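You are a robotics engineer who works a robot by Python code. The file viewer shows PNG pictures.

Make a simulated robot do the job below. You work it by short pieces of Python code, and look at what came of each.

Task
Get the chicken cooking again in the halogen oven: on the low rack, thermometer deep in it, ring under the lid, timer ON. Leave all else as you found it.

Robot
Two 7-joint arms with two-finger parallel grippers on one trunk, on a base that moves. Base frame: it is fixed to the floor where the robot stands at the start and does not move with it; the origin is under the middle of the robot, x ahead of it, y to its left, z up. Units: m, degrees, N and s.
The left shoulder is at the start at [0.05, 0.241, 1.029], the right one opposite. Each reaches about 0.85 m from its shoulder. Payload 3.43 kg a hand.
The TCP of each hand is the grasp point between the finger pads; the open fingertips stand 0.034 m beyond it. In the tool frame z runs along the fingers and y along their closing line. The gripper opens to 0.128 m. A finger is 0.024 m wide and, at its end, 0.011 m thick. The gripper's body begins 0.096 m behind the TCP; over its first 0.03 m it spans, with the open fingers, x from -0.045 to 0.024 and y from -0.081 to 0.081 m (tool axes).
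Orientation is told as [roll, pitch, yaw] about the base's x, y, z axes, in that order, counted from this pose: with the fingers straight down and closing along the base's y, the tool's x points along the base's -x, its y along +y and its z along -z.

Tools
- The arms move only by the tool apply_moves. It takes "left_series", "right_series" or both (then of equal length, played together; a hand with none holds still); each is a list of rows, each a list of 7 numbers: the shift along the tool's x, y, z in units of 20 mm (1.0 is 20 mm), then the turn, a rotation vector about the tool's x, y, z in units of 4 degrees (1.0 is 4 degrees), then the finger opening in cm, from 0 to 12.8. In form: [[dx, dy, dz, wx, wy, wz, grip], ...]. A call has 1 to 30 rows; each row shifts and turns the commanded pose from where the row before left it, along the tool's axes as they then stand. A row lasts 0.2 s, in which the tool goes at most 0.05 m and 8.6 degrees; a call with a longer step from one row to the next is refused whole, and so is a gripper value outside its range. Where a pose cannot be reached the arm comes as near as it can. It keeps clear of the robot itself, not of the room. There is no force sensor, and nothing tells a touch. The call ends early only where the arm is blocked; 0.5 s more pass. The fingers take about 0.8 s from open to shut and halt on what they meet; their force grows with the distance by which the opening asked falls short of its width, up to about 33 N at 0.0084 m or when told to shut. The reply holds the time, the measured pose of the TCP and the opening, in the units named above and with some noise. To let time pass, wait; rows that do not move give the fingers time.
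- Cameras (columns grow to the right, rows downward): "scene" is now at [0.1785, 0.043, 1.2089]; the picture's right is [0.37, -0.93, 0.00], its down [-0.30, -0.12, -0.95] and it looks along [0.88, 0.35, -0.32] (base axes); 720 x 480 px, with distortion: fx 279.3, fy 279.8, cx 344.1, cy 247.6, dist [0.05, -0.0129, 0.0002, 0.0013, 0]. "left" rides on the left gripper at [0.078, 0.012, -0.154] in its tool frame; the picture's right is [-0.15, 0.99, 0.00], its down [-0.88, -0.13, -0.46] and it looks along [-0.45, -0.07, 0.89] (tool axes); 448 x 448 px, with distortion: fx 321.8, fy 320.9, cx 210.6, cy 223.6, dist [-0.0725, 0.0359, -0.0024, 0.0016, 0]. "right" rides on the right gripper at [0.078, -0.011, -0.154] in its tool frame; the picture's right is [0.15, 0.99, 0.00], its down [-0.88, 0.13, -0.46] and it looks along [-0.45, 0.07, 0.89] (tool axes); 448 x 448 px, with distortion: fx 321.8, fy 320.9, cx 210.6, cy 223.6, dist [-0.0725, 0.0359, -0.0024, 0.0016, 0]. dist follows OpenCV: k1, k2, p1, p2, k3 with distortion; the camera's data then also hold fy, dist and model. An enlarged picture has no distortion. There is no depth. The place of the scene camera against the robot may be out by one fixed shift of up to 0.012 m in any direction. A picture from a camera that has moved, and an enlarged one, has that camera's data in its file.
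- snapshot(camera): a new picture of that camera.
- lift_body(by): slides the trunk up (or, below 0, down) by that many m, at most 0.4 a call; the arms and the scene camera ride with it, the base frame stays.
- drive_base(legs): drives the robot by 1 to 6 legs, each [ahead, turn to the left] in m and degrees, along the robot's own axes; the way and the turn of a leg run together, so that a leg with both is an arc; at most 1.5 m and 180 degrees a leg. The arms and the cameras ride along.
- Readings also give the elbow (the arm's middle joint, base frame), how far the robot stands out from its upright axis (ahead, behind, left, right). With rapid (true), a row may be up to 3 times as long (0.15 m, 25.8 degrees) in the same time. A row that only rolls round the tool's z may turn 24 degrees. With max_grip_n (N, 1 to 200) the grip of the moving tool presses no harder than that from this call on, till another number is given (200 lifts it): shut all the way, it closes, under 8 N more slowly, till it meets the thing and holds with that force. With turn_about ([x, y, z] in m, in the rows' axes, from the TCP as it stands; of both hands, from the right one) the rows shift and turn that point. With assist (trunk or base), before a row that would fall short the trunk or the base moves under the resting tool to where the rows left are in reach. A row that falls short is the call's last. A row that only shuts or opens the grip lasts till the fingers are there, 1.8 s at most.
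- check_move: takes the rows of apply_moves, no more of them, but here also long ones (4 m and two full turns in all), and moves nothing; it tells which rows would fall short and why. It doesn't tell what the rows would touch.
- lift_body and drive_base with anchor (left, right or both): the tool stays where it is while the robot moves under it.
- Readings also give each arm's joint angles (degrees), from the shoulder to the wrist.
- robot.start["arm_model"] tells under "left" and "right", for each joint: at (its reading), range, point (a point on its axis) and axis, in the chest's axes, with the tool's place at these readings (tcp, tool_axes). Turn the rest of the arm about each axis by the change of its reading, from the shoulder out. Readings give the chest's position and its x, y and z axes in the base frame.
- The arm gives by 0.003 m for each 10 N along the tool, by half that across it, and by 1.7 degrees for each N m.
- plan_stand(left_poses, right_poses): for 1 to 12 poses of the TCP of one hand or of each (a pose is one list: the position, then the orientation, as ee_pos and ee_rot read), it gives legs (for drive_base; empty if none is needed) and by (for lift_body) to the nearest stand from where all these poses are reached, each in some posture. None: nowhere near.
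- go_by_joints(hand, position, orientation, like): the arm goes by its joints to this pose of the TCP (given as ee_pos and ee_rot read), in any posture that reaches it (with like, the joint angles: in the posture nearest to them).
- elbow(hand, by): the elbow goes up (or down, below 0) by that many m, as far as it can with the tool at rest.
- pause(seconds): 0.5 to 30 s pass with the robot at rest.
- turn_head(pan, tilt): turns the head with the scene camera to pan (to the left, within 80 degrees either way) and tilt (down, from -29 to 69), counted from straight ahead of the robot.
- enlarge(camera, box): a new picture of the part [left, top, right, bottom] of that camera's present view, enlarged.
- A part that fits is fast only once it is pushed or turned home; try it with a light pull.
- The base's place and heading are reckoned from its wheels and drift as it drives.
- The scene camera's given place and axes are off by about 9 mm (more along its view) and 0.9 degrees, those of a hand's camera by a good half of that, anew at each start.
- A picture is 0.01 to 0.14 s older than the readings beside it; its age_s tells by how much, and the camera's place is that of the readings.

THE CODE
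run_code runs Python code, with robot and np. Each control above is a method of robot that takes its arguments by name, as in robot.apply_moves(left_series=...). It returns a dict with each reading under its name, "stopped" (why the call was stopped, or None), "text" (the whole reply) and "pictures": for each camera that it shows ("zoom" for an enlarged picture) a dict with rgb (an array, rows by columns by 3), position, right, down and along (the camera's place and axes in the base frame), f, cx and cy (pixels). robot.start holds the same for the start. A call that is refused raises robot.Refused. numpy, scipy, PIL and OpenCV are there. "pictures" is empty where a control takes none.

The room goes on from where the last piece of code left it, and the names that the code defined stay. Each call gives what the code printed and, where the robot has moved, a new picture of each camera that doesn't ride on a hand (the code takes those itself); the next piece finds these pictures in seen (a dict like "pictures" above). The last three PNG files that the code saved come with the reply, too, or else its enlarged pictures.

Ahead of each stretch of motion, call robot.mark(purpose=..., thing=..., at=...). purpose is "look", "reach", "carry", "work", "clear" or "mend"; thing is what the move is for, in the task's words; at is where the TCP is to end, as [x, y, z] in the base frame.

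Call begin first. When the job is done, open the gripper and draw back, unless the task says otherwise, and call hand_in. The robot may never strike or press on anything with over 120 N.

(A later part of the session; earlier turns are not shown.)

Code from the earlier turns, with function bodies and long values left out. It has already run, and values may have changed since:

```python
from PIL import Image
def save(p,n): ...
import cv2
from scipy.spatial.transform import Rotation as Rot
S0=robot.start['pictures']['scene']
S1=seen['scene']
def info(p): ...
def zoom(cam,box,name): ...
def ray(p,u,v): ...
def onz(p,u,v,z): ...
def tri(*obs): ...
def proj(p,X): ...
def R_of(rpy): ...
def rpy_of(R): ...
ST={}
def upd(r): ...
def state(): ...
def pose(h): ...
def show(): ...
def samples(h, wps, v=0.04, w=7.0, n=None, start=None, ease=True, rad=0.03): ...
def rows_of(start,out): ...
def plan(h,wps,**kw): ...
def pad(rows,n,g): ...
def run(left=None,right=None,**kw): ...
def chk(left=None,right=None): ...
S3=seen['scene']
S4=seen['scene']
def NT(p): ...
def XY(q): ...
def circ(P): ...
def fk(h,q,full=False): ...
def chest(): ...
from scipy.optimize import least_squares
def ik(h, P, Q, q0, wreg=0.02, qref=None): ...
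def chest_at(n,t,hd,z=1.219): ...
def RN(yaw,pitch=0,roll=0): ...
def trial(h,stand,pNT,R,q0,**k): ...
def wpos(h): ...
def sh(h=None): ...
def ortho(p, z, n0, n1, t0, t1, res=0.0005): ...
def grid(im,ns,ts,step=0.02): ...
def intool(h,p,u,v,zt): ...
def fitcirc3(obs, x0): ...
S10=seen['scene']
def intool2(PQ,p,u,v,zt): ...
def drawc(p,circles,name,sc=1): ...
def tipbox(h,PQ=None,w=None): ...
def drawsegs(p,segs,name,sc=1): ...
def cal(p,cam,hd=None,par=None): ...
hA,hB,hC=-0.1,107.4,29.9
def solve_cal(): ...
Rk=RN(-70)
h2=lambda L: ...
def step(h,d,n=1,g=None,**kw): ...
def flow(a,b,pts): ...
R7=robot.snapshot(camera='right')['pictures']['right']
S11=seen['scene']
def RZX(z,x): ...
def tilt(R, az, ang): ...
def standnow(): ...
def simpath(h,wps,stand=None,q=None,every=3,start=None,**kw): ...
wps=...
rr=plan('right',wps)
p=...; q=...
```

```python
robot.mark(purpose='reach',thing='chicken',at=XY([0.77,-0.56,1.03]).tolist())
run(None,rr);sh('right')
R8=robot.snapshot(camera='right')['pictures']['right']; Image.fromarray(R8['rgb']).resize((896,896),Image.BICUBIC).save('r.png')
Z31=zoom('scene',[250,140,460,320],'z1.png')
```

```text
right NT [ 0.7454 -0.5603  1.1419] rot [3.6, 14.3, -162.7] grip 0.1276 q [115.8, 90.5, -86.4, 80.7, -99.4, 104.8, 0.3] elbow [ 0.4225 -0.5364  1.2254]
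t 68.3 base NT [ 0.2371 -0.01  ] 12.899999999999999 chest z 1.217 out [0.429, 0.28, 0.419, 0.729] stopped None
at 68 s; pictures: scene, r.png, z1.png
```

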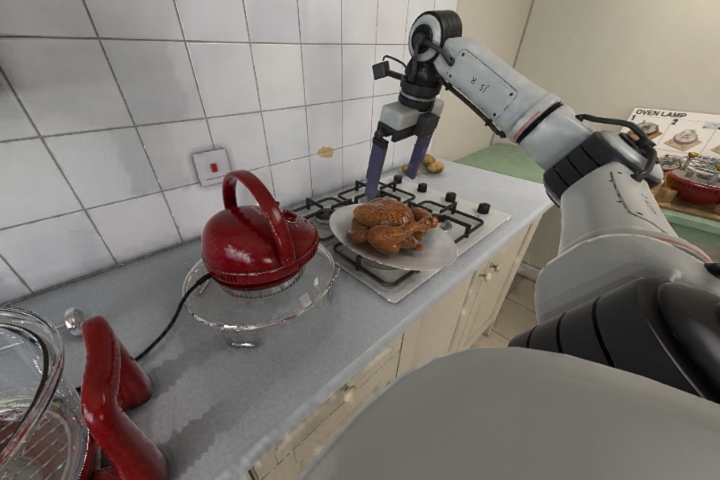

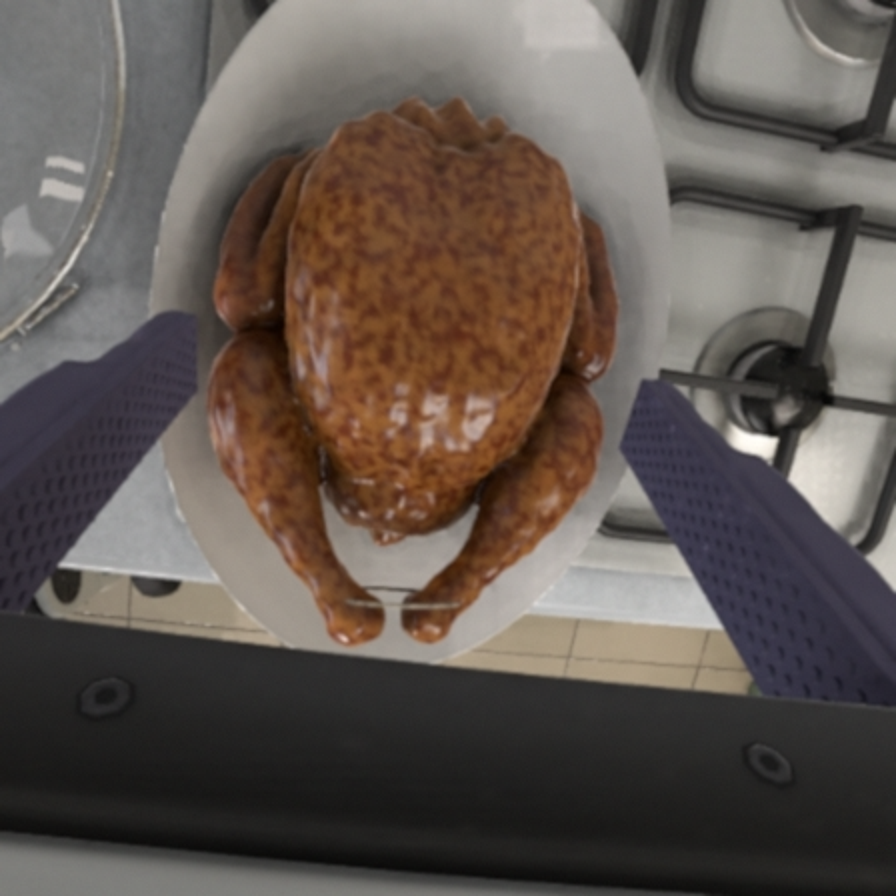

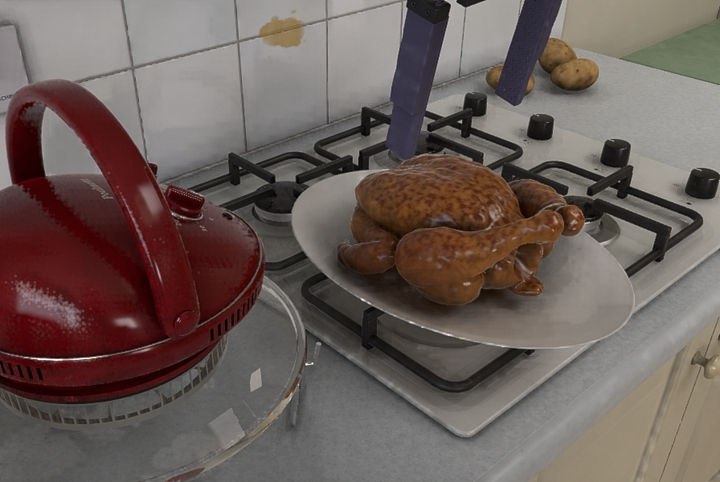

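```python
Z32=zoom('scene',[335,185,455,265],'z1.png')
R8c=cal(R8,'right');Z31c=cal(Z31,'scene');Z32c=cal(Z32,'scene')
def h2p(u,v): return ((u+.5)/2-.5,(v+.5)/2-.5)
for nm,a,b in [('legL',(352,622),(548,222)),('legR',(430,618),(570,220)),('tail',(392,532),(530,287)),('hobcorner',None,None)]:
    if a: x=tri((R8c,*h2p(*a)),(Z31c,*b));print(nm,NT(x[0]),x[1])
def fit_ell(obs,x0):
    def f(x):
        c=XY(x[:3]);A=Rot.from_euler('ZY',[17+x[6],x[7]],degrees=True).as_matrix();S=np.diag(1/x[3:6])@A.T;o_=[]
        for p,uv in obs:
            for u,v in uv:
                o,d=ray(p,u,v);o=S@(o-c);d=S@d;d/=np.linalg.norm(d);o_.append((np.linalg.norm(np.cross(o,d))-1)*50)
        return np.r_[o_,x[7]*0.1,(x[5]-0.045)*50]
    s=least_squares(f,x0,x_scale=[.01]*6+[5,5]);return s.x,np.round(s.fun,1)
print(fit_ell([(R8c,h2([(286,290),(296,200),(330,140),(560,165),(580,250),(570,330),(540,410),(490,480),(330,450),(298,380)])),(Z31c,[(356,192),(375,173),(400,168),(430,154),(470,160),(500,178),(519,205)])],[0.78,-0.56,1.02,0.085,0.05,0.045,0,0]))
ims=[grid(*ortho(R8c,z,0.62,0.92,-0.68,-0.44,0.0005)) for z in (1.03,1.0)]
Image.fromarray(np.hstack(ims)).save('o.png')
```

```text
legL [ 0.6467 -0.5514  1.0591] [0.0006, 0.0006]
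legR [ 0.6458 -0.5849  1.0483] [0.0002, 0.0002]
tail [ 0.6601 -0.569   0.9822] [0.0015, 0.0015]
(array([ 0.7911, -0.5733,  0.9771,  0.1124,  0.0687,  0.0716, -0.858 , 33.3824]), array([-0.3,  1.3, -0.6, -0. ,  0.8, -0.6, -1. ,  0.8,  0. , -0.5, -0.4,  1.3, -3.1,  1.8,  0.6, -0.4, -0.1,  3.3,  1.3]))
at 68 s; pictures: z1.png, o.png
```

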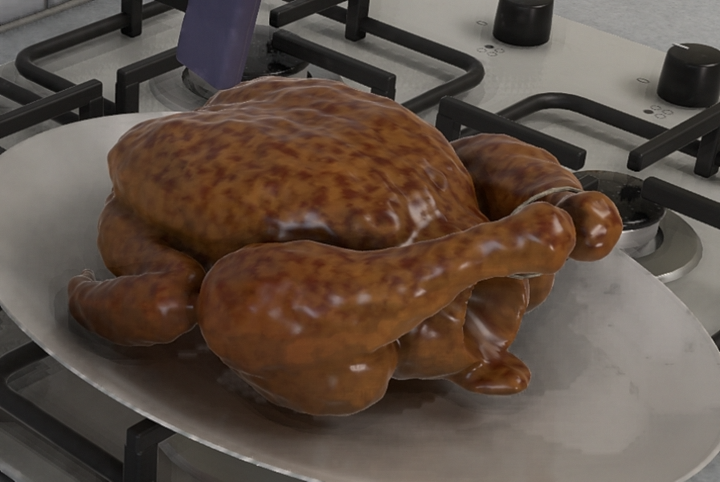

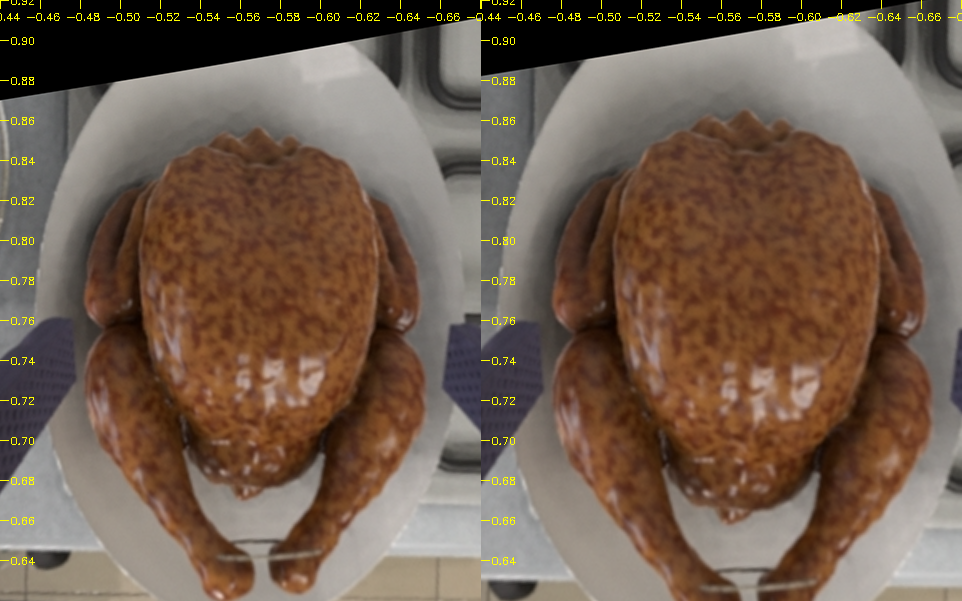

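```python
rr=plan('right',[(XY([0.778,-0.569,1.095]),RN(180),12.8)],v=0.025,w=5)
c=chk(None,rr)
if 'every row is in reach' in c['text']: run(None,rr);sh('right')
R9=robot.snapshot(camera='right')['pictures']['right']; Image.fromarray(R9['rgb']).resize((896,896),Image.BICUBIC).save('r.png')
Z33=zoom('scene',[335,170,455,265],'z1.png')
R9c=cal(R9,'right')
# plane sweep between the two hand pictures
def sweep(pa,pb,zs,box,res=0.001,win=9):
    C=[]
    for z in zs:
        a,ns,ts=ortho(pa,z,*box,res);b,_,_=ortho(pb,z,*box,res)
        a=cv2.cvtColor(a,cv2.COLOR_RGB2GRAY).astype(np.float32);b=cv2.cvtColor(b,cv2.COLOR_RGB2GRAY).astype(np.float32)
        bl=lambda x:cv2.GaussianBlur(x,(0,0),win/3)
        a-=bl(a);b-=bl(b);C.append(bl(a*b)/np.sqrt(bl(a*a)*bl(b*b)+1e-3))
    C=np.array(C);return np.array(zs)[C.argmax(0)],C.max(0),ns,ts
H,Cf,ns,ts=sweep(R8c,R9c,np.arange(0.97,1.09,0.002),(0.66,0.88,-0.67,-0.47),win=12)
print('     ',np.round(ts[20:181:10],3))
for i in range(20,200,10): print(round(ns[i],3),' '.join('%.3f'%H[i,j] if Cf[i,j]>0.5 else '  -  ' for j in range(20,181,10)))
```

```text
every row is in reach
right NT [ 0.7818 -0.5685  1.095 ] rot [-0.1, 0.0, -163.1] grip 0.1276 q [108.3, 74.3, -90.8, 52.3, -96.4, 106.4, -10.0] elbow [ 0.5016 -0.4991  1.2506]
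t 69.6 base NT [ 0.2371 -0.01  ] 12.899999999999999 chest z 1.217 out [0.506, 0.28, 0.419, 0.746] stopped None
      [-0.49 -0.5  -0.51 -0.52 -0.53 -0.54 -0.55 -0.56 -0.57 -0.58 -0.59 -0.6  -0.61 -0.62 -0.63 -0.64 -0.65]
0.86 1.022 1.044 1.052 1.052 1.054   -     -     -   1.006   -     -     -   1.044 0.970 1.084 1.074 1.068
0.85 1.038 1.062 1.082   -     -     -   1.020 1.024 1.020   -     -     -     -     -     -   0.970 1.066
0.84 1.042 0.978 1.080 1.086   -   1.034   -   1.026 1.030 1.028 1.030 1.030 1.028   -     -     -   0.980
0.83 0.978 0.994 1.002 1.028 1.036 1.038 1.038 1.036 1.036 1.036 1.038 1.038 1.036   -     -   0.994 0.980
0.82 0.978 0.998 1.010 1.034 1.040 1.044 1.044 1.040 1.040 1.040 1.044 1.042 1.038 1.026   -   0.998 0.984
0.81 0.988 1.006 1.032 1.040 1.044 1.046 1.046 1.044 1.044 1.046 1.048 1.048 1.044   -   1.012 1.002 0.990
0.8 0.996 1.010   -     -   1.048 1.050 1.050 1.050 1.048 1.048 1.050 1.050 1.046 1.040 1.012 1.002 0.994
0.79 1.000 1.014 1.030   -   1.048 1.052 1.052 1.052 1.050 1.052 1.052 1.052 1.050 1.042 1.018 1.006 1.000
0.78 1.010 1.018 1.028 0.980 1.050 1.054 1.054 1.054 1.052 1.052 1.054 1.054 1.050 1.046 1.032 1.014 1.006
0.77 1.010   -   1.030 0.982 1.050 1.054 1.054 1.054 1.054 1.054 1.056 1.054 1.052 1.044 1.032 1.014 1.006
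0.76 1.008 1.018 1.028   -   1.048 1.056 1.056 1.056 1.054 1.056 1.056 1.054 1.050 1.038 1.030 1.012 1.008
0.75 1.004 1.022 1.030   -   1.032 1.054 1.056 1.050   -   1.016   -   1.054   -   1.036 1.030 1.012 1.008
0.74 1.020 1.030 1.032   -   1.028   -   1.054 1.048 1.042 1.042 1.046   -   1.048 1.036 1.034 1.030 1.022
0.73   -     -   1.034   -     -     -     -   1.038 1.038   -   1.024 1.028   -   1.038 1.036 1.036 1.030
0.72 1.034 1.038 1.040 1.040   -   1.070   -   1.020 1.050 1.006   -   1.018   -   1.032 1.038 1.038 1.032
0.71   -     -     -   1.036   -     -     -     -   1.044 1.000   -   1.034 1.034 1.026 1.040 1.038 1.032
0.7 1.030   -   1.042 1.042 1.022   -   1.034   -     -     -     -     -   1.034 1.042 1.038 1.038 1.034
0.69 1.030 1.034 1.042 1.044 1.018 1.020   -     -     -     -   1.022 1.018 1.018 1.042 1.038 1.038 1.080
at 70 s; pictures: scene, r.png, z1.png
```

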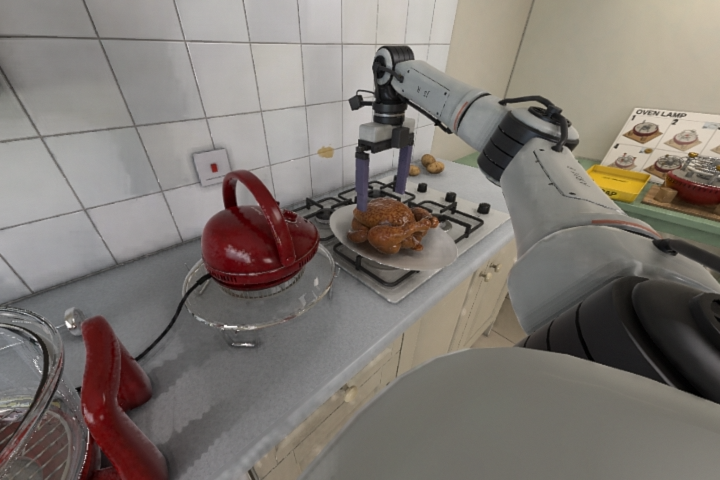

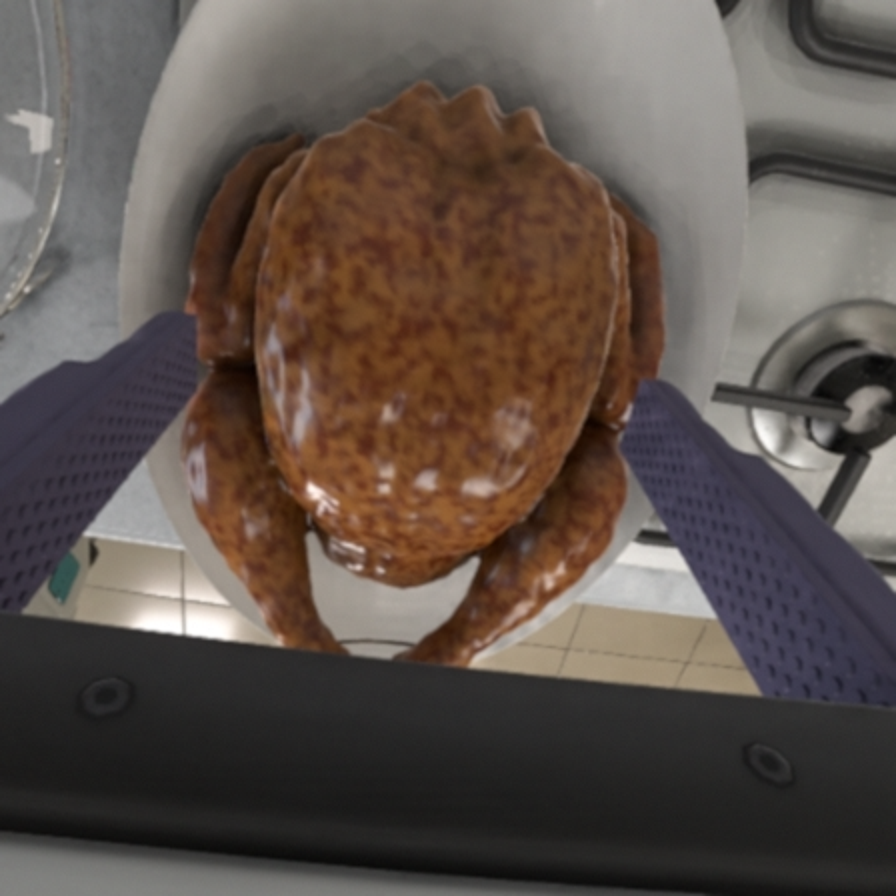

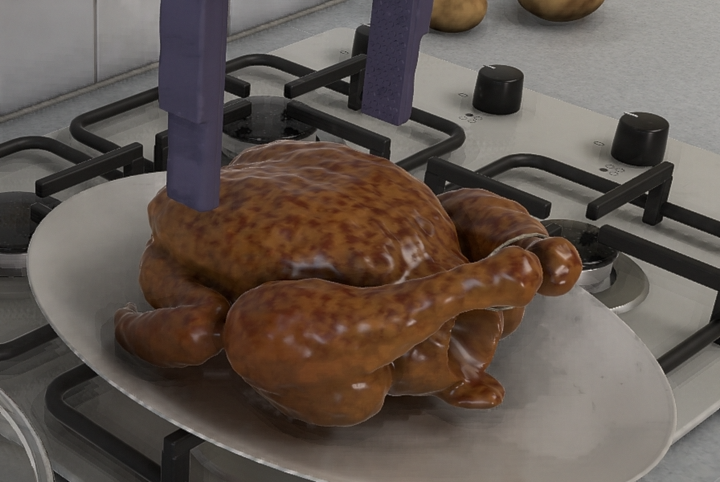

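```python
robot.mark(purpose='reach',thing='chicken',at=XY([0.77,-0.569,1.046]).tolist())
rr=plan('right',[(XY([0.771,-0.569,1.075]),RN(180),12.8),(XY([0.770,-0.569,1.046]),RN(180),12.8)],v=0.014)
run(None,rr);sh('right')
Ra=robot.snapshot(camera='right')['pictures']['right']; Image.fromarray(Ra['rgb']).resize((896,896),Image.BICUBIC).save('r.png')
Z34=zoom('scene',[335,170,455,265],'z1.png')
```

```text
right NT [ 0.77   -0.5671  1.0503] rot [0.0, 0.3, -163.2] grip 0.1275 q [102.3, 79.8, -91.7, 60.4, -93.2, 99.9, -6.7] elbow [ 0.4789 -0.5131  1.2341]
t 71.1 base NT [ 0.2371 -0.01  ] 12.899999999999999 chest z 1.2171 out [0.493, 0.28, 0.419, 0.743] stopped None
at 71 s; pictures: scene, r.png, z1.png
```

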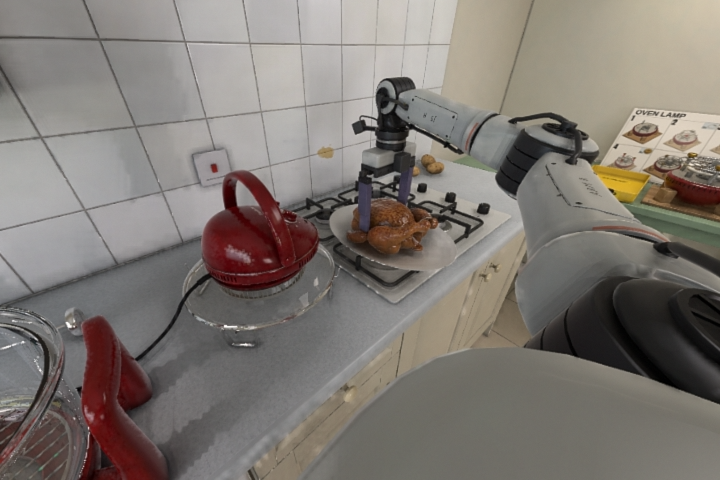

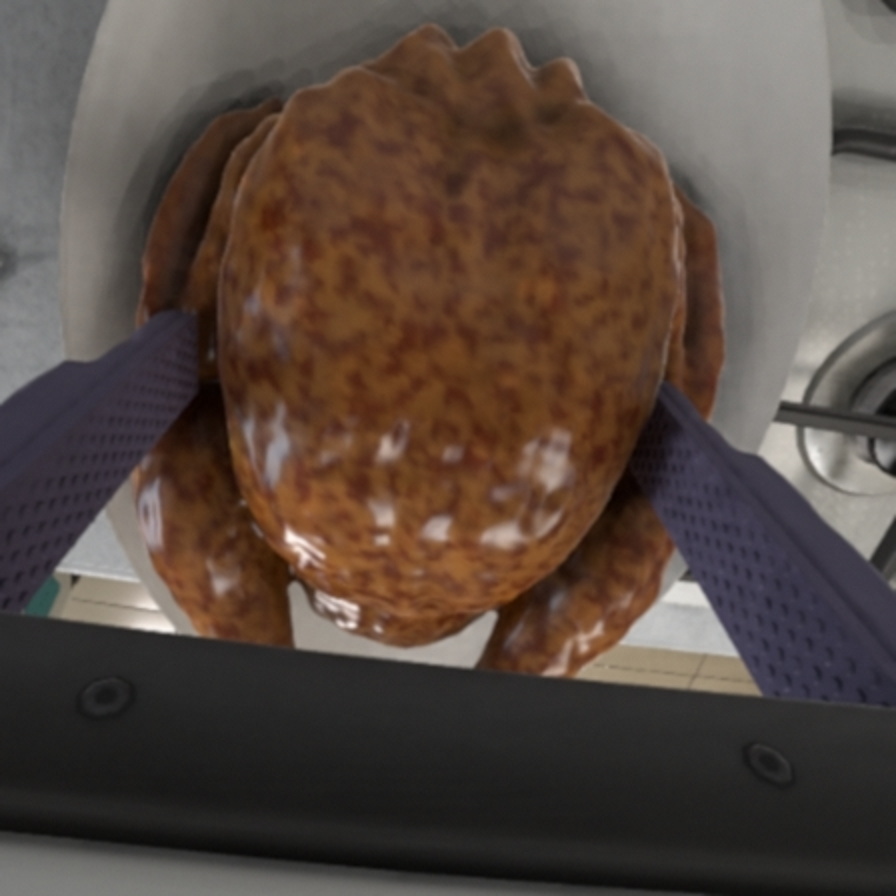

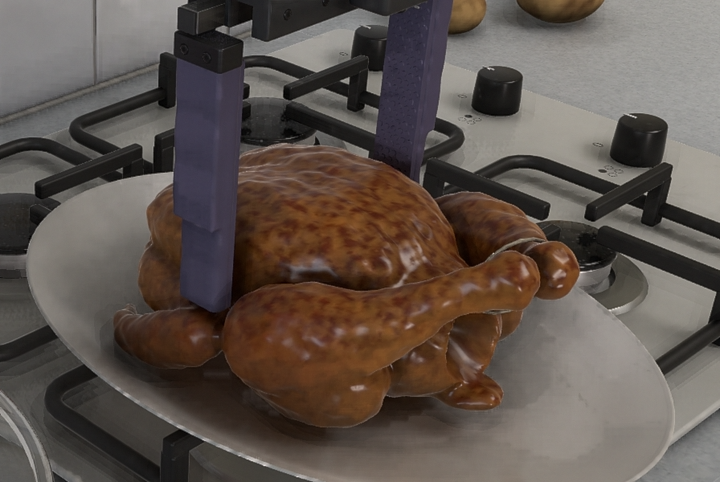

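```python
step('right',[0,-0.001,0.002],g=12.8) if False else None
P,Q=pose('right');v=Q.T@XY([0,-0.001,0.002])/0.02
run(None,[[*map(float,v),0,0,0,11.5],[0,0,0,0,0,0,0]],max_grip_n=200);sh('right')
Rb=robot.snapshot(camera='right')['pictures']['right']; save(Rb,'r0.png')
robot.mark(purpose='carry',thing='chicken',at=XY([0.733,0.178,1.06]).tolist())
if 0.10<ST['right_grip_width']<0.126:
    step('right',[0,0,0.035],n=5);sh('right')
R10=robot.snapshot(camera='right')['pictures']['right']; save(R10,'r.png')
Z35=zoom('scene',[335,170,455,265],'z1.png')
```

```text
right NT [ 0.7696 -0.5703  1.0495] rot [-0.5, -0.1, -163.1] grip 0.1097 q [102.3, 79.4, -91.6, 59.3, -93.0, 100.4, -7.5] elbow [ 0.4822 -0.5129  1.2319]
t 72.3 base NT [ 0.2371 -0.01  ] 12.899999999999999 chest z 1.217 out [0.494, 0.28, 0.419, 0.736] stopped None
right NT [ 0.7697 -0.5696  1.0836] rot [0.2, -0.3, -163.1] grip 0.1097 q [106.1, 77.8, -89.1, 57.9, -96.3, 106.1, -7.9] elbow [ 0.487  -0.5091  1.2416]
t 74.5 base NT [ 0.2371 -0.01  ] 12.899999999999999 chest z 1.2177 out [0.495, 0.28, 0.418, 0.735] stopped None
at 75 s; pictures: scene, r0.png, r.png, z1.png
```

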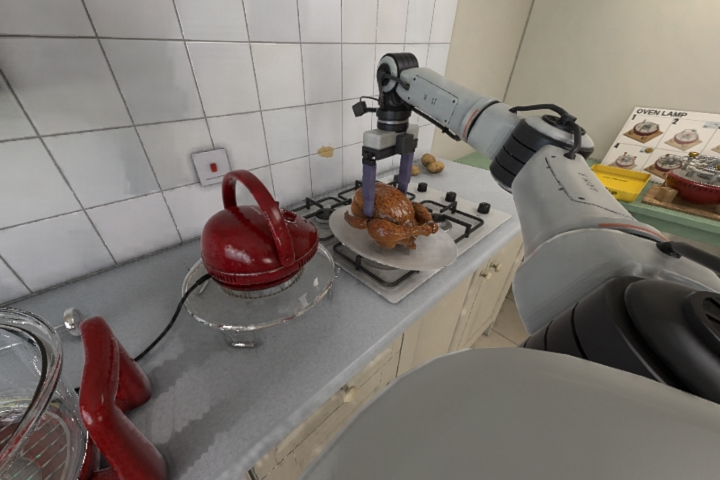

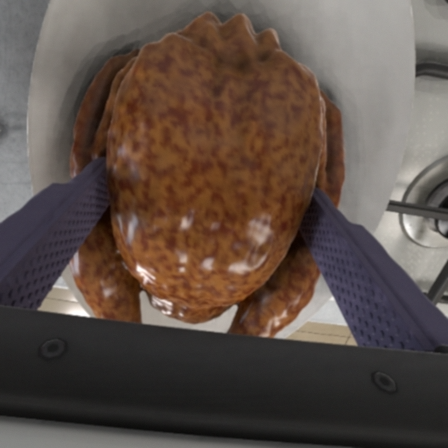

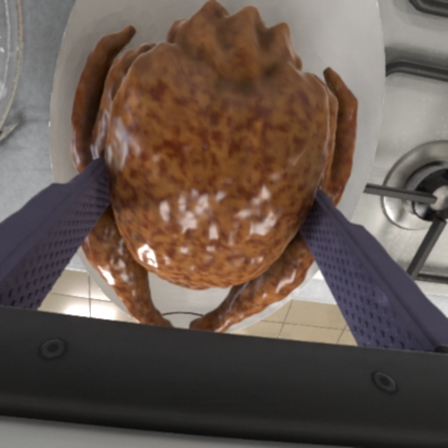

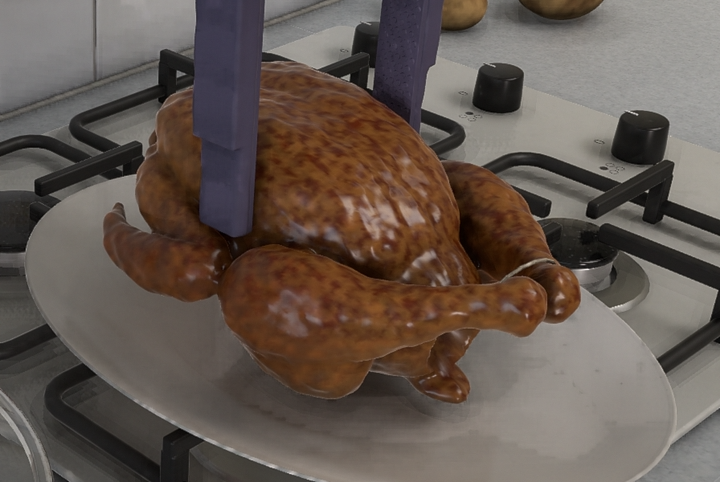

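```python
Rt=tilt(RN(180),0,14)
cp=XY([0.770,-0.5696,1.0836-0.022+0.035])
rr=plan('right',[(cp-Rt[:,2]*0.022,Rt,0)],v=0.008,w=3)
c=chk(None,rr)
if 'every row is in reach' in c['text']: run(None,rr);sh('right')
R11=robot.snapshot(camera='right')['pictures']['right']; save(R11,'r.png')
Z36=zoom('scene',[325,160,455,265],'z1.png')
```

```text
every row is in reach
right NT [ 0.7638 -0.5689  1.118 ] rot [0.0, 14.1, -162.7] grip 0.1089 q [109.3, 88.9, -84.5, 74.1, -95.9, 99.7, -3.4] elbow [ 0.4302 -0.53    1.2303]
t 76.4 base NT [ 0.2371 -0.01  ] 12.899999999999999 chest z 1.2176 out [0.444, 0.28, 0.418, 0.733] stopped None
at 76 s; pictures: scene, r.png, z1.png
```

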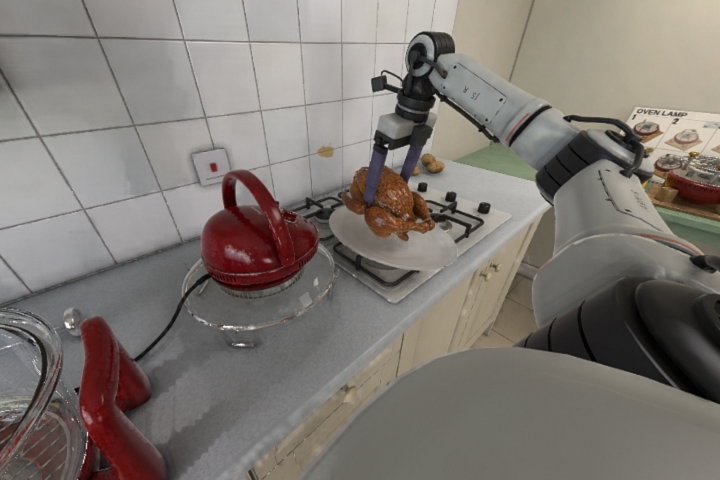

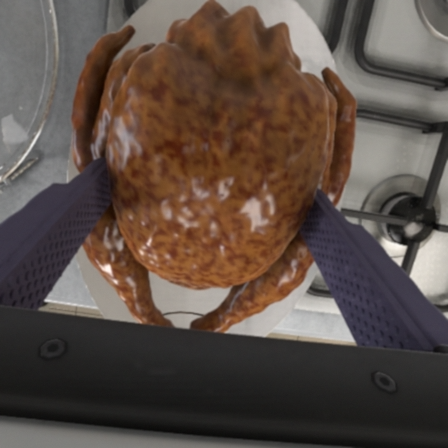

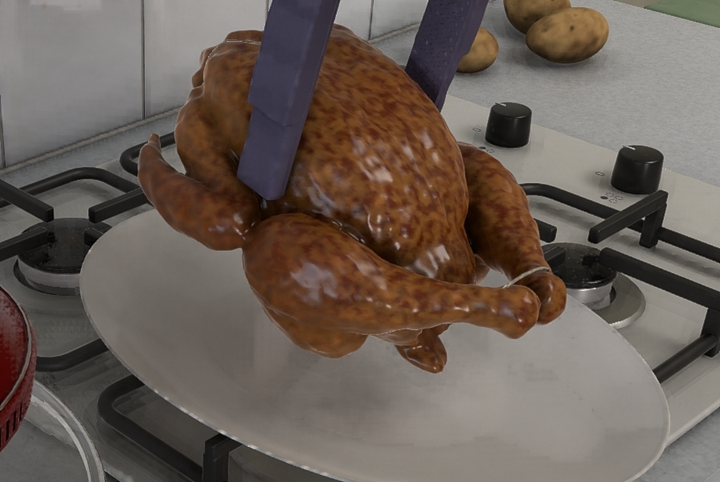

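```python
def RC(psi,ang): return tilt(RN(psi),psi+180,ang)
hd=np.radians(12.9);fw=np.array([np.cos(hd),np.sin(hd)])
tgt=np.array([0.733,0.178])+0.018*np.array([0.707,0.707])
pre=tgt-0.11*fw;print(tgt,pre)
wps=[(XY([0.66,-0.52,1.12]),RC(-180,14),0),(XY([0.615,-0.40,1.125]),RC(-178,14),0),(XY([0.61,-0.24,1.16]),RC(-168,14),0),(XY([0.60,-0.08,1.235]),RC(-152,12),0),(XY([*pre,1.25]),RC(-135,10),0)]
q=simpath('right',wps,v=0.032)
rr=plan('right',wps,v=0.032);chk(None,rr);print(len(rr))
st2=(0.2371+0.11*fw[0],-0.01+0.11*fw[1],12.9)
for p,R in (([*tgt,1.24],RC(-135,8)),([*tgt,1.10],RC(-135,0)),([*tgt,1.05],RC(-135,0)),([0.9,0.0,1.15],tilt(RN(-90),60,20)),([1.0,0.05,0.94],tilt(RN(-90),90,35)),([1.0,0.05,0.94],tilt(RN(-90),70,35))):
    q=trial('right',st2,p,R,q)
```

```text
[0.7457 0.1907] [0.6385 0.1662]
0 [ 0.75  -0.562  1.118] q [110.  91. -84.  78. -96. 101.  -2.] err 0.000 0.0 el [ 0.42 -0.53  1.22] wr [ 0.69 -0.56  1.35]
3 [ 0.665 -0.522  1.12 ] q [112. 105. -81. 102. -92. 107.   8.] err 0.000 0.0 el [ 0.35 -0.54  1.2 ] wr [ 0.61 -0.52  1.35]
6 [ 0.629 -0.437  1.123] q [113. 107. -80. 121. -85. 109.  25.] err 0.000 0.0 el [ 0.34 -0.54  1.19] wr [ 0.57 -0.44  1.35]
9 [ 0.613 -0.347  1.137] q [115.  99. -77. 131. -77. 110.  42.] err 0.000 0.0 el [ 0.38 -0.54  1.21] wr [ 0.56 -0.35  1.37]
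12 [ 0.61  -0.255  1.157] q [116.  82. -76. 134. -70. 108.  58.] err 0.000 0.0 el [ 0.46 -0.52  1.25] wr [ 0.55 -0.27  1.39]
15 [ 0.606 -0.169  1.193] q [120.  62. -75. 128. -64. 106.  66.] err 0.000 0.0 el [ 0.53 -0.46  1.3 ] wr [ 0.55 -0.19  1.42]
18 [ 0.6   -0.084  1.233] q [122.  43. -74. 117. -61. 105.  66.] err 0.000 0.0 el [ 0.58 -0.38  1.35] wr [ 0.56 -0.11  1.46]
21 [0.614 0.009 1.24 ] q [121.  27. -77. 104. -65. 103.  62.] err 0.000 0.0 el [ 0.6  -0.3   1.37] wr [ 0.58 -0.02  1.47]
24 [0.628 0.101 1.246] q [121.  10. -79.  85. -69. 101.  53.] err 0.000 0.0 el [ 0.6  -0.21  1.38] wr [0.6  0.07 1.48]
27 [0.639 0.166 1.25 ] q [121.  -2. -80.  67. -71. 101.  43.] err 0.000 0.0 el [ 0.59 -0.14  1.38] wr [0.61 0.14 1.48]
every row is in reach
28
right [0.746 0.191 1.24 ] q [120.  -3. -80.  67. -71. 102.  42.] err 0.000 0.0 elbow [ 0.699 -0.115  1.374] wrist [0.722 0.168 1.474]
right [0.746 0.191 1.1  ] q [106.  -3. -89.  73. -74.  95.  45.] err 0.000 0.0 elbow [ 0.727 -0.108  1.307] wrist [0.746 0.191 1.336]
right [0.746 0.191 1.05 ] q [102.  -2. -93.  77. -78.  90.  47.] err 0.000 0.0 elbow [ 0.734 -0.11   1.282] wrist [0.746 0.191 1.286]
right [0.9  0.   1.15] q [104.  38. -82.  89. -81.  87. -24.] err 0.000 0.0 elbow [ 0.728 -0.325  1.283] wrist [ 0.86  -0.07   1.372]
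right [1.   0.05 0.94] q [ 76.  23. -77.  48. -74.  67. -60.] err 0.000 0.0 elbow [ 0.748 -0.248  1.154] wrist [ 1.    -0.085  1.133]
right [1.   0.05 0.94] q [ 76.  31. -81.  67. -87.  55. -47.] err 0.000 0.0 elbow [ 0.74  -0.288  1.153] wrist [ 0.954 -0.077  1.133]
at 76 s; pictures: scene
```

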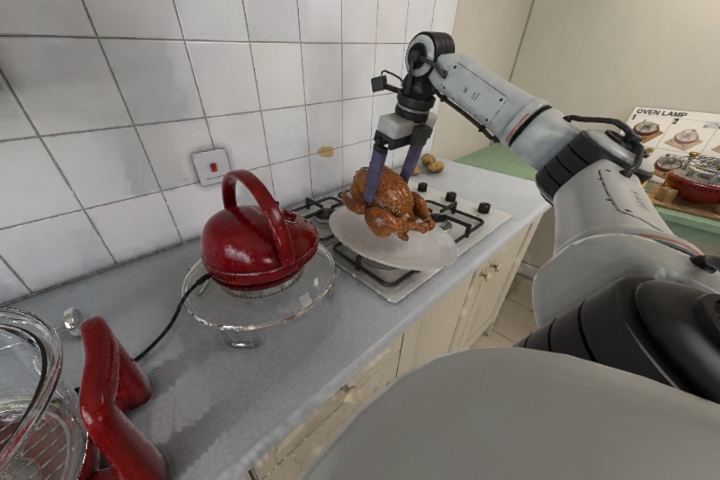

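```python
def ont(p,u,v,t):
    o,d=ray(p,u,v);o=NT(o);d=NT(d);return o+d*(t-o[1])/d[1]
def onn(p,u,v,n):
    o,d=ray(p,u,v);o=NT(o);d=NT(d);return o+d*(n-o[0])/d[0]
Z36c=cal(Z36,'scene')
print('tail',ont(Z36c,437,371,-0.569),'thigh',ont(Z36c,335,357,-0.525),'leg',ont(Z36c,530,325,-0.552))
x=tri((R8c,*h2p(410,662)),(Z31c,633,300));print('plate near end',NT(x[0]),x[1])
x=tri((cal(S3,'scene',hA),334,123),(cal(S10,'scene',hC),445,45),(cal(S4,'scene',hA),697,167));print('cupboard corner',NT(x[0]),x[1])
x=tri((cal(S3,'scene',hA),316,83),(cal(S0,'scene',hA),347,58),(cal(S4,'scene',hA),696,113),(cal(S1,'scene',hA),637,12));print('cupboard knob',NT(x[0]),x[1])
x=tri((cal(S10,'scene',hC),604,145),(cal(S11,'scene',hC),238,170),(cal(S3,'scene',hA),439,172));print('lid handle top',NT(x[0]),x[1])
```

```text
tail [ 0.6957 -0.569   0.982 ] thigh [ 0.729  -0.525   0.9945] leg [ 0.6389 -0.552   1.043 ]
plate near end [ 0.5854 -0.5909  0.9942] [0.0053, 0.0053]
cupboard corner [ 0.8976 -0.0128  1.2917] [0.0006, 0.0034, 0.0028]
cupboard knob [0.8346 0.0208 1.3718] [0.0011, 0.0008, 0.0004, 0.0012]
lid handle top [ 0.9454 -0.2957  1.1594] [0.0044, 0.0039, 0.0034]
at 76 s; pictures: none, as the robot has not moved
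```

```python
wps=[(XY([0.745,-0.56,1.15]),RC(-184,17),0,0.02),(XY([0.665,-0.50,1.15]),RC(-186,19),0),(XY([0.62,-0.40,1.145]),RC(-182,19),0),(XY([0.615,-0.24,1.18]),RC(-168,16),0),(XY([0.60,-0.08,1.255]),RC(-152,12),0),(XY([*pre,1.27]),RC(-135,8),0)]
q=simpath('right',wps,v=0.034)
rr=plan('right',wps,v=0.034);c=chk(None,rr);print(len(rr))
if 'every row is in reach' in c['text'] and len(rr)<=30:
    run(None,rr);sh('right')
    upd(robot.turn_head(pan=0,tilt=42))
    R12=robot.snapshot(camera='right')['pictures']['right']; save(R12,'r.png')
```

```text
0 [ 0.759 -0.567  1.126] q [110.  90. -84.  75. -97. 101.  -2.] err 0.000 0.0 el [ 0.43 -0.53  1.23] wr [ 0.7  -0.57  1.35]
3 [ 0.702 -0.528  1.15 ] q [114.  99. -80.  96. -95. 106.  12.] err 0.000 0.0 el [ 0.38 -0.54  1.21] wr [ 0.63 -0.52  1.37]
6 [ 0.642 -0.45   1.147] q [116. 106. -78. 119. -88. 109.  28.] err 0.000 0.0 el [ 0.35 -0.54  1.19] wr [ 0.57 -0.44  1.37]
9 [ 0.619 -0.355  1.155] q [118.  99. -76. 131. -78. 111.  44.] err 0.000 0.0 el [ 0.38 -0.54  1.21] wr [ 0.55 -0.36  1.38]
12 [ 0.615 -0.256  1.177] q [119.  80. -75. 132. -69. 109.  58.] err 0.000 0.0 el [ 0.46 -0.52  1.26] wr [ 0.55 -0.27  1.4 ]
15 [ 0.608 -0.163  1.216] q [122.  59. -74. 125. -63. 108.  65.] err 0.000 0.0 el [ 0.54 -0.45  1.31] wr [ 0.55 -0.18  1.45]
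18 [ 0.601 -0.071  1.256] q [124.  40. -74. 112. -60. 107.  65.] err 0.000 0.0 el [ 0.58 -0.37  1.36] wr [ 0.56 -0.09  1.49]
21 [0.617 0.029 1.262] q [123.  22. -77.  96. -64. 105.  59.] err 0.000 0.0 el [ 0.6  -0.27  1.38] wr [0.58 0.01 1.49]
24 [0.633 0.129 1.268] q [123.   3. -79.  72. -68. 104.  46.] err 0.000 0.0 el [ 0.59 -0.17  1.39] wr [0.61 0.11 1.5 ]
26 [0.639 0.166 1.27 ] q [123.  -5. -79.  60. -69. 105.  40.] err 0.000 0.0 el [ 0.58 -0.13  1.39] wr [0.62 0.14 1.5 ]
every row is in reach
27
right NT [0.6413 0.1661 1.2705] rot [0.1, 7.6, -118.2] grip 0.1092 q [124.9, -5.3, -82.9, 58.9, -65.8, 103.6, 38.1] elbow [ 0.5729 -0.1327  1.3961]
t 82.9 base NT [ 0.2371 -0.01  ] 12.899999999999999 chest z 1.2181 out [0.495, 0.28, 0.419, 0.296] stopped None
at 85 s; pictures: scene, r.png
```

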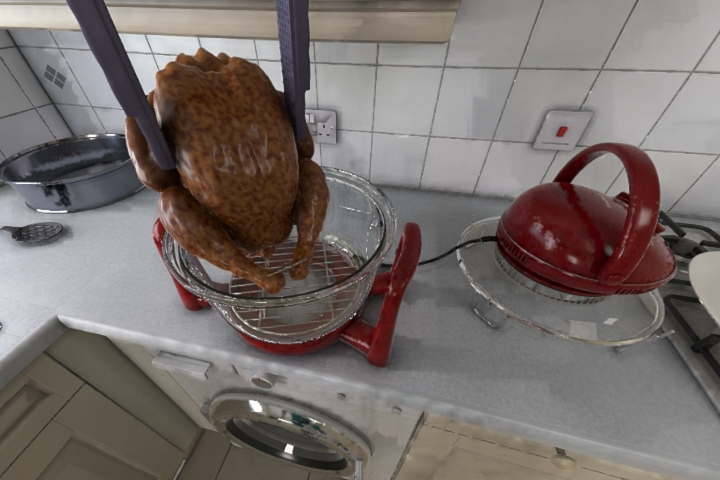

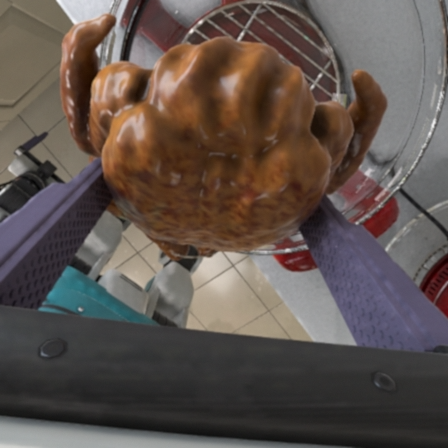

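```python
S12=seen['scene'];S12c=cal(S12,'scene')
Z37=zoom('scene',[110,30,400,330],'z1.png')
CH={'legL':[-0.133,0.018,0.031],'legR':[-0.134,-0.016,0.02],'tail':[-0.122,0,-0.048],'thighL':[-0.06,0.055,-0.055],'neck':[0.082,0,-0.008],'wingL':[0.055,0.085,-0.035],'back':[0.04,0,-0.062],'top':[-0.01,0,0.027]}
def chick(theta,PQ=None,dz=0.022,dx=0.010):
    P,Q=PQ or pose('right');o=P+Q@[dx,0,dz];B=Q@np.diag([1,-1,-1.])@Rot.from_euler('y',-theta,degrees=True).as_matrix()
    return {k:o+B@np.array(v) for k,v in CH.items()}
for th in (30,40,50,60,70):
    c=chick(th);print(th,{k:np.round(proj(S12c,c[k])[0]).tolist() for k in('legL','legR','neck','tail')},'tail',NT(c['tail']),'leg',NT(c['legR']))
```

```text
30 {'legL': [276.0, 259.0], 'legR': [312.0, 248.0], 'neck': [197.0, 60.0], 'tail': [280.0, 258.0]} tail [0.6026 0.1293 1.138 ] leg [0.5772 0.082  1.1843]
40 {'legL': [274.0, 269.0], 'legR': [307.0, 255.0], 'neck': [195.0, 46.0], 'tail': [274.0, 254.0]} tail [0.6173 0.1438 1.1281] leg [0.5868 0.0913 1.1648]
50 {'legL': [272.0, 272.0], 'legR': [302.0, 258.0], 'neck': [193.0, 34.0], 'tail': [268.0, 247.0]} tail [0.6329 0.1593 1.122 ] leg [0.5986 0.1029 1.148 ]
60 {'legL': [268.0, 271.0], 'legR': [295.0, 257.0], 'neck': [192.0, 23.0], 'tail': [262.0, 238.0]} tail [0.6491 0.1753 1.1198] leg [0.6123 0.1164 1.1342]
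70 {'legL': [263.0, 267.0], 'legR': [288.0, 252.0], 'neck': [193.0, 15.0], 'tail': [255.0, 228.0]} tail [0.6652 0.1913 1.1216] leg [0.6275 0.1314 1.1241]
at 85 s; pictures: z1.png
```

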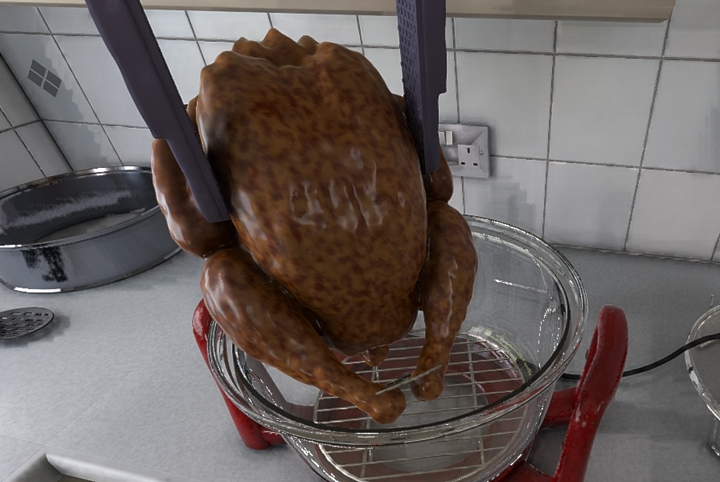

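```python
upd(robot.drive_base(legs=[[0.10,0]]));sh('right')
S13=robot.snapshot(camera='scene')['pictures']['scene'];save(S13,'a.png')
R13=robot.snapshot(camera='right')['pictures']['right']; save(R13,'r.png')
```

```text
right NT [0.643  0.1679 1.2707] rot [0.3, 8.0, -118.2] grip 0.1092 q [125.0, -5.2, -82.9, 59.3, -65.9, 103.5, 38.4] elbow [ 0.5771 -0.1334  1.3943]
t 88.6 base NT [ 0.2377 -0.009 ] 13.0 chest z 1.2178 out [0.494, 0.28, 0.419, 0.296] stopped stopped in leg 1: the robot was blocked; the commanded pose is now the measured one
at 89 s; pictures: scene, a.png, r.png
```

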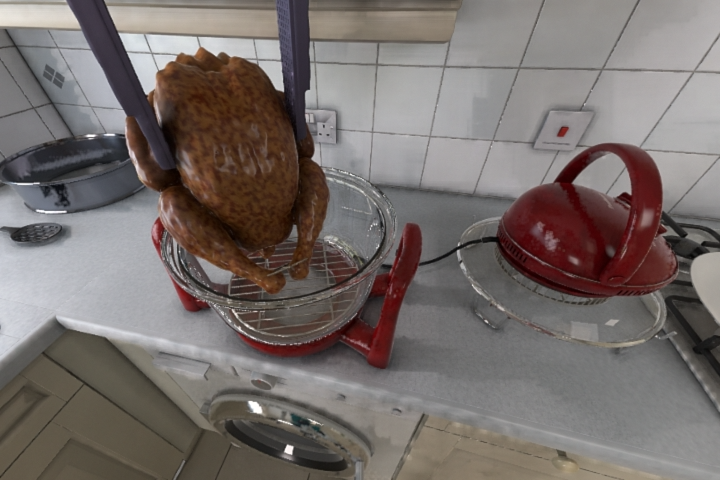

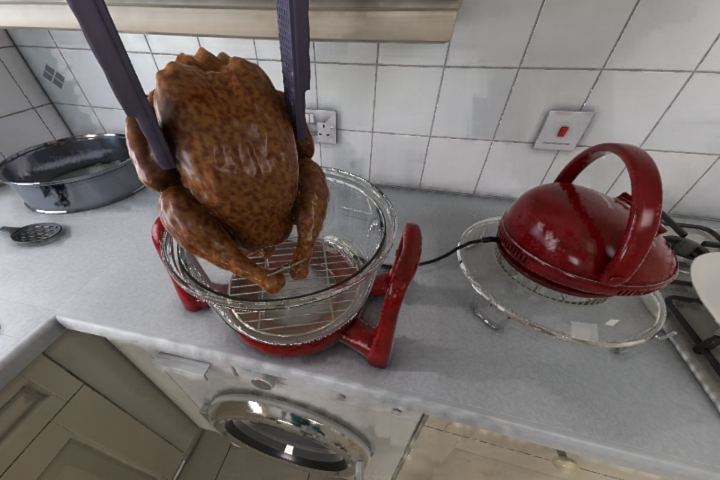

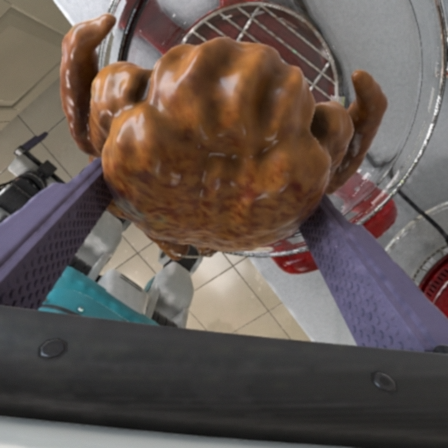

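```python
BOWL=np.array([0.733,0.178]);u=np.array([np.cos(np.radians(110)),np.sin(np.radians(110))])
wps=[(XY([0.70,0.172,1.262]),RC(-128,10),0,0.025),(XY([0.722,0.175,1.215]),RC(-105,7),0,0.02),(XY([*(BOWL-0.008*u),1.165]),RC(-70,2),0,0.02)]
q=simpath('right',wps,w=6,every=2)
rr=plan('right',wps,w=6);c=chk(None,rr);print(len(rr))
RZ13=zoom('right',[0,120,260,340],'z1.png')
```

```text
0 [0.655 0.169 1.269] q [124.  -5. -83.  57. -67. 103.  35.] err 0.000 0.0 el [ 0.58 -0.13  1.39] wr [0.63 0.14 1.5 ]
2 [0.7   0.172 1.261] q [121.  -6. -85.  49. -70. 102.  21.] err 0.000 0.0 el [ 0.58 -0.12  1.38] wr [0.68 0.14 1.49]
4 [0.711 0.174 1.238] q [118.  -7. -85.  47. -71. 101.   7.] err 0.000 0.0 el [ 0.59 -0.12  1.36] wr [0.7  0.14 1.47]
6 [0.722 0.175 1.215] q [115.  -8. -85.  44. -72. 101.  -6.] err 0.000 0.0 el [ 0.59 -0.11  1.35] wr [0.71 0.15 1.45]
8 [0.727 0.173 1.198] q [113.  -9. -86.  42. -73. 102. -19.] err 0.000 0.0 el [ 0.6  -0.1   1.34] wr [0.72 0.15 1.43]
10 [0.731 0.172 1.182] q [112. -10. -86.  40. -74. 103. -32.] err 0.000 0.0 el [ 0.6  -0.1   1.33] wr [0.73 0.16 1.42]
12 [0.735 0.171 1.168] q [110. -11. -87.  38. -75. 103. -43.] err 0.000 0.0 el [ 0.6  -0.09  1.32] wr [0.74 0.16 1.4 ]
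13 [0.736 0.17  1.165] q [110. -12. -87.  38. -75. 103. -45.] err 0.000 0.0 el [ 0.6  -0.09  1.32] wr [0.74 0.16 1.4 ]
every row is in reach
14
at 89 s; pictures: scene, z1.png
```

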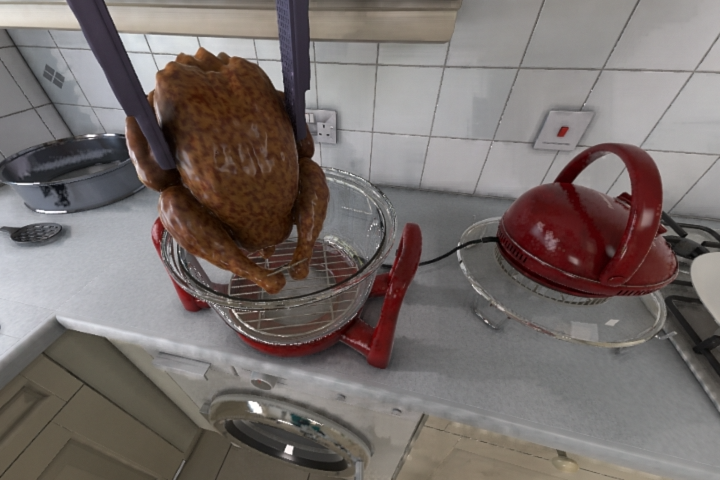

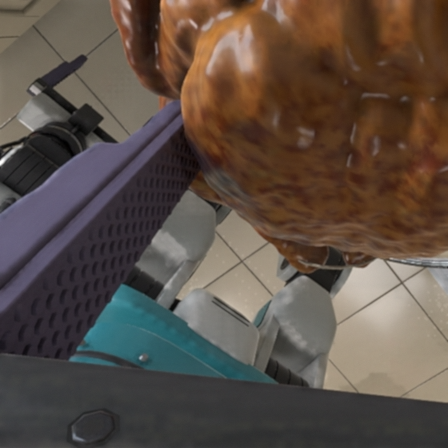

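```python
robot.mark(purpose='carry',thing='chicken',at=XY([0.728,0.192,1.045]).tolist())
run(None,rr);sh('right')
R14=robot.snapshot(camera='right')['pictures']['right']; save(R14,'r.png')
Z38=zoom('scene',[150,130,420,370],'z1.png')
```

```text
right NT [0.7352 0.1689 1.1644] rot [-0.2, 2.2, -53.0] grip 0.1092 q [109.8, -11.7, -86.3, 38.2, -75.7, 103.4, -44.6] elbow [ 0.5947 -0.0897  1.3184]
t 92.0 base NT [ 0.2378 -0.009 ] 13.0 chest z 1.2179 out [0.597, 0.28, 0.419, 0.301] stopped None
at 92 s; pictures: scene, r.png, z1.png
```

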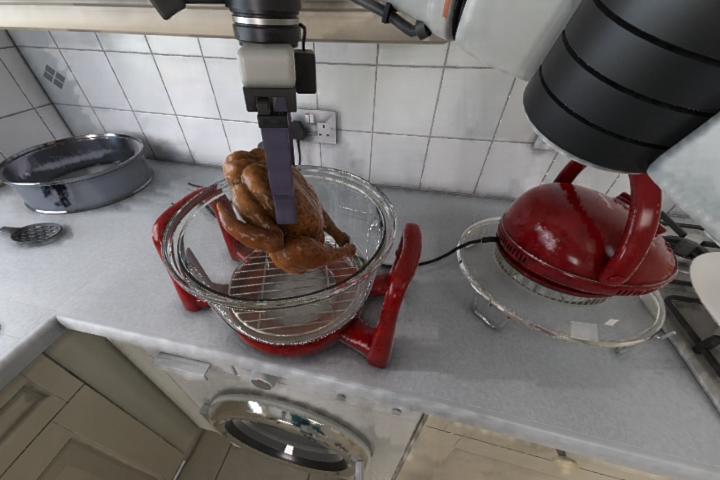

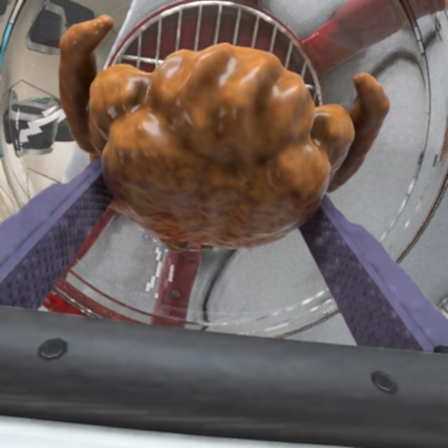

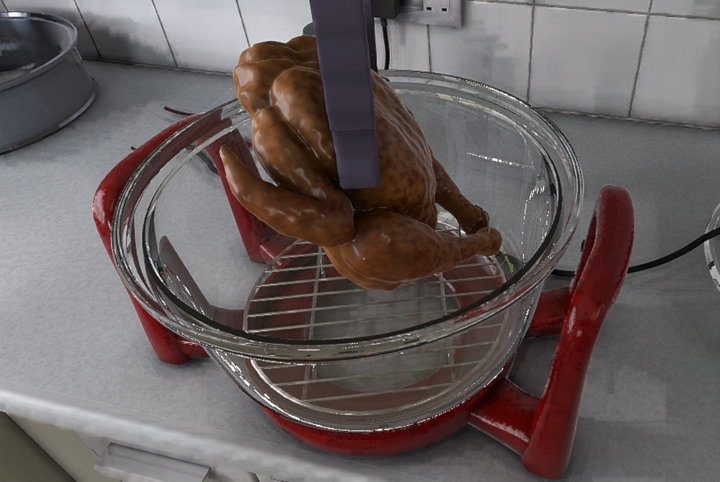

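```python
Z38c=cal(Z38,'scene');R14c=cal(R14,'right')
def UZ(X):
    q=NT(X);d=q[:2]-BOWL;return np.array([d@u,d@np.array([u[1],-u[0]]),q[2]])
x=tri((Z38c,490,240),(R14c,177,246));print('near leg',UZ(x[0]),x[1])
x=tri((Z38c,224,147),(R14c,108,17));print('near wing tip',UZ(x[0]),x[1])
x=tri((Z38c,236,72),(R14c,225,46));print('neck',UZ(x[0]),x[1])
for th,dz,dx in ((50,0.022,0.01),(55,0.03,0.01),(50,0.03,0.0),(55,0.03,0.0)):
    c=chick(th,dz=dz,dx=dx);print(th,dz,dx,{k:np.round(UZ(v),3).tolist() for k,v in c.items() if k in('legL','tail','neck','wingL')})
print('TCP',UZ(ST['right_ee_pos']))
rk=[(110,57),(140,22),(180,4),(230,3),(280,27),(310,62),(321,100)]
print('rack',circ([NT(onz(R14c,a,b,0.96)) for a,b in rk]))
```

```text
near leg [-0.0978 -0.0205  1.0356] [0.0027, 0.0027]
near wing tip [ 0.071  -0.0542  1.1595] [0.0006, 0.0006]
neck [ 0.0656 -0.0063  1.1837] [0.0004, 0.0004]
50 0.022 0.01 {'legL': [-0.104, -0.019, 1.057], 'tail': [-0.035, -0.002, 1.017], 'neck': [0.058, -0.001, 1.203], 'wingL': [0.063, -0.086, 1.165]}
55 0.03 0.01 {'legL': [-0.096, -0.019, 1.04], 'tail': [-0.024, -0.002, 1.006], 'neck': [0.053, -0.001, 1.199], 'wingL': [0.061, -0.086, 1.162]}
50 0.03 0.0 {'legL': [-0.114, -0.019, 1.048], 'tail': [-0.045, -0.002, 1.009], 'neck': [0.048, -0.001, 1.194], 'wingL': [0.053, -0.086, 1.157]}
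55 0.03 0.0 {'legL': [-0.106, -0.019, 1.039], 'tail': [-0.034, -0.002, 1.006], 'neck': [0.043, -0.001, 1.199], 'wingL': [0.051, -0.086, 1.162]}
TCP [-0.0093 -0.001   1.1644]
rack (array([0.7303, 0.1737]), np.float64(0.12250839856745768), np.float64(0.0009427880520440218))
at 92 s; pictures: none, as the robot has not moved
```

```python
BOWL=np.array([0.732,0.176]);Rv=RN(-70)
def piv(a,z): return XY([*(BOWL+(a-0.009)*u),z+0.03])
wps=[(piv(-0.012,1.103),Rv,0,0.012),(piv(-0.006,1.097),Rv,0,0.007),(piv(0.016,1.089),Rv,0,0.008),(piv(0.028,1.082),Rv,0,0.008),(piv(0.038,1.074),Rv,0,0.008)]
rr=plan('right',wps);c=chk(None,rr)
if 'every row is in reach' in c['text']: run(None,rr);sh('right');print(UZ(ST['right_ee_pos']))
R15=robot.snapshot(camera='right')['pictures']['right']; save(R15,'r.png')
Z39=zoom('scene',[150,130,420,370],'z1.png')
```

```text
every row is in reach
right NT [0.7217 0.2022 1.1111] rot [0.1, -0.2, -53.0] grip 0.1089 q [105.1, -17.4, -89.4, 36.3, -78.4, 99.2, -42.5] elbow [ 0.5882 -0.0604  1.2966]
t 94.7 base NT [ 0.2378 -0.009 ] 13.0 chest z 1.2178 out [0.59, 0.28, 0.419, 0.304] stopped None
[ 0.0282 -0.0007  1.1111]
at 95 s; pictures: scene, r.png, z1.png
```

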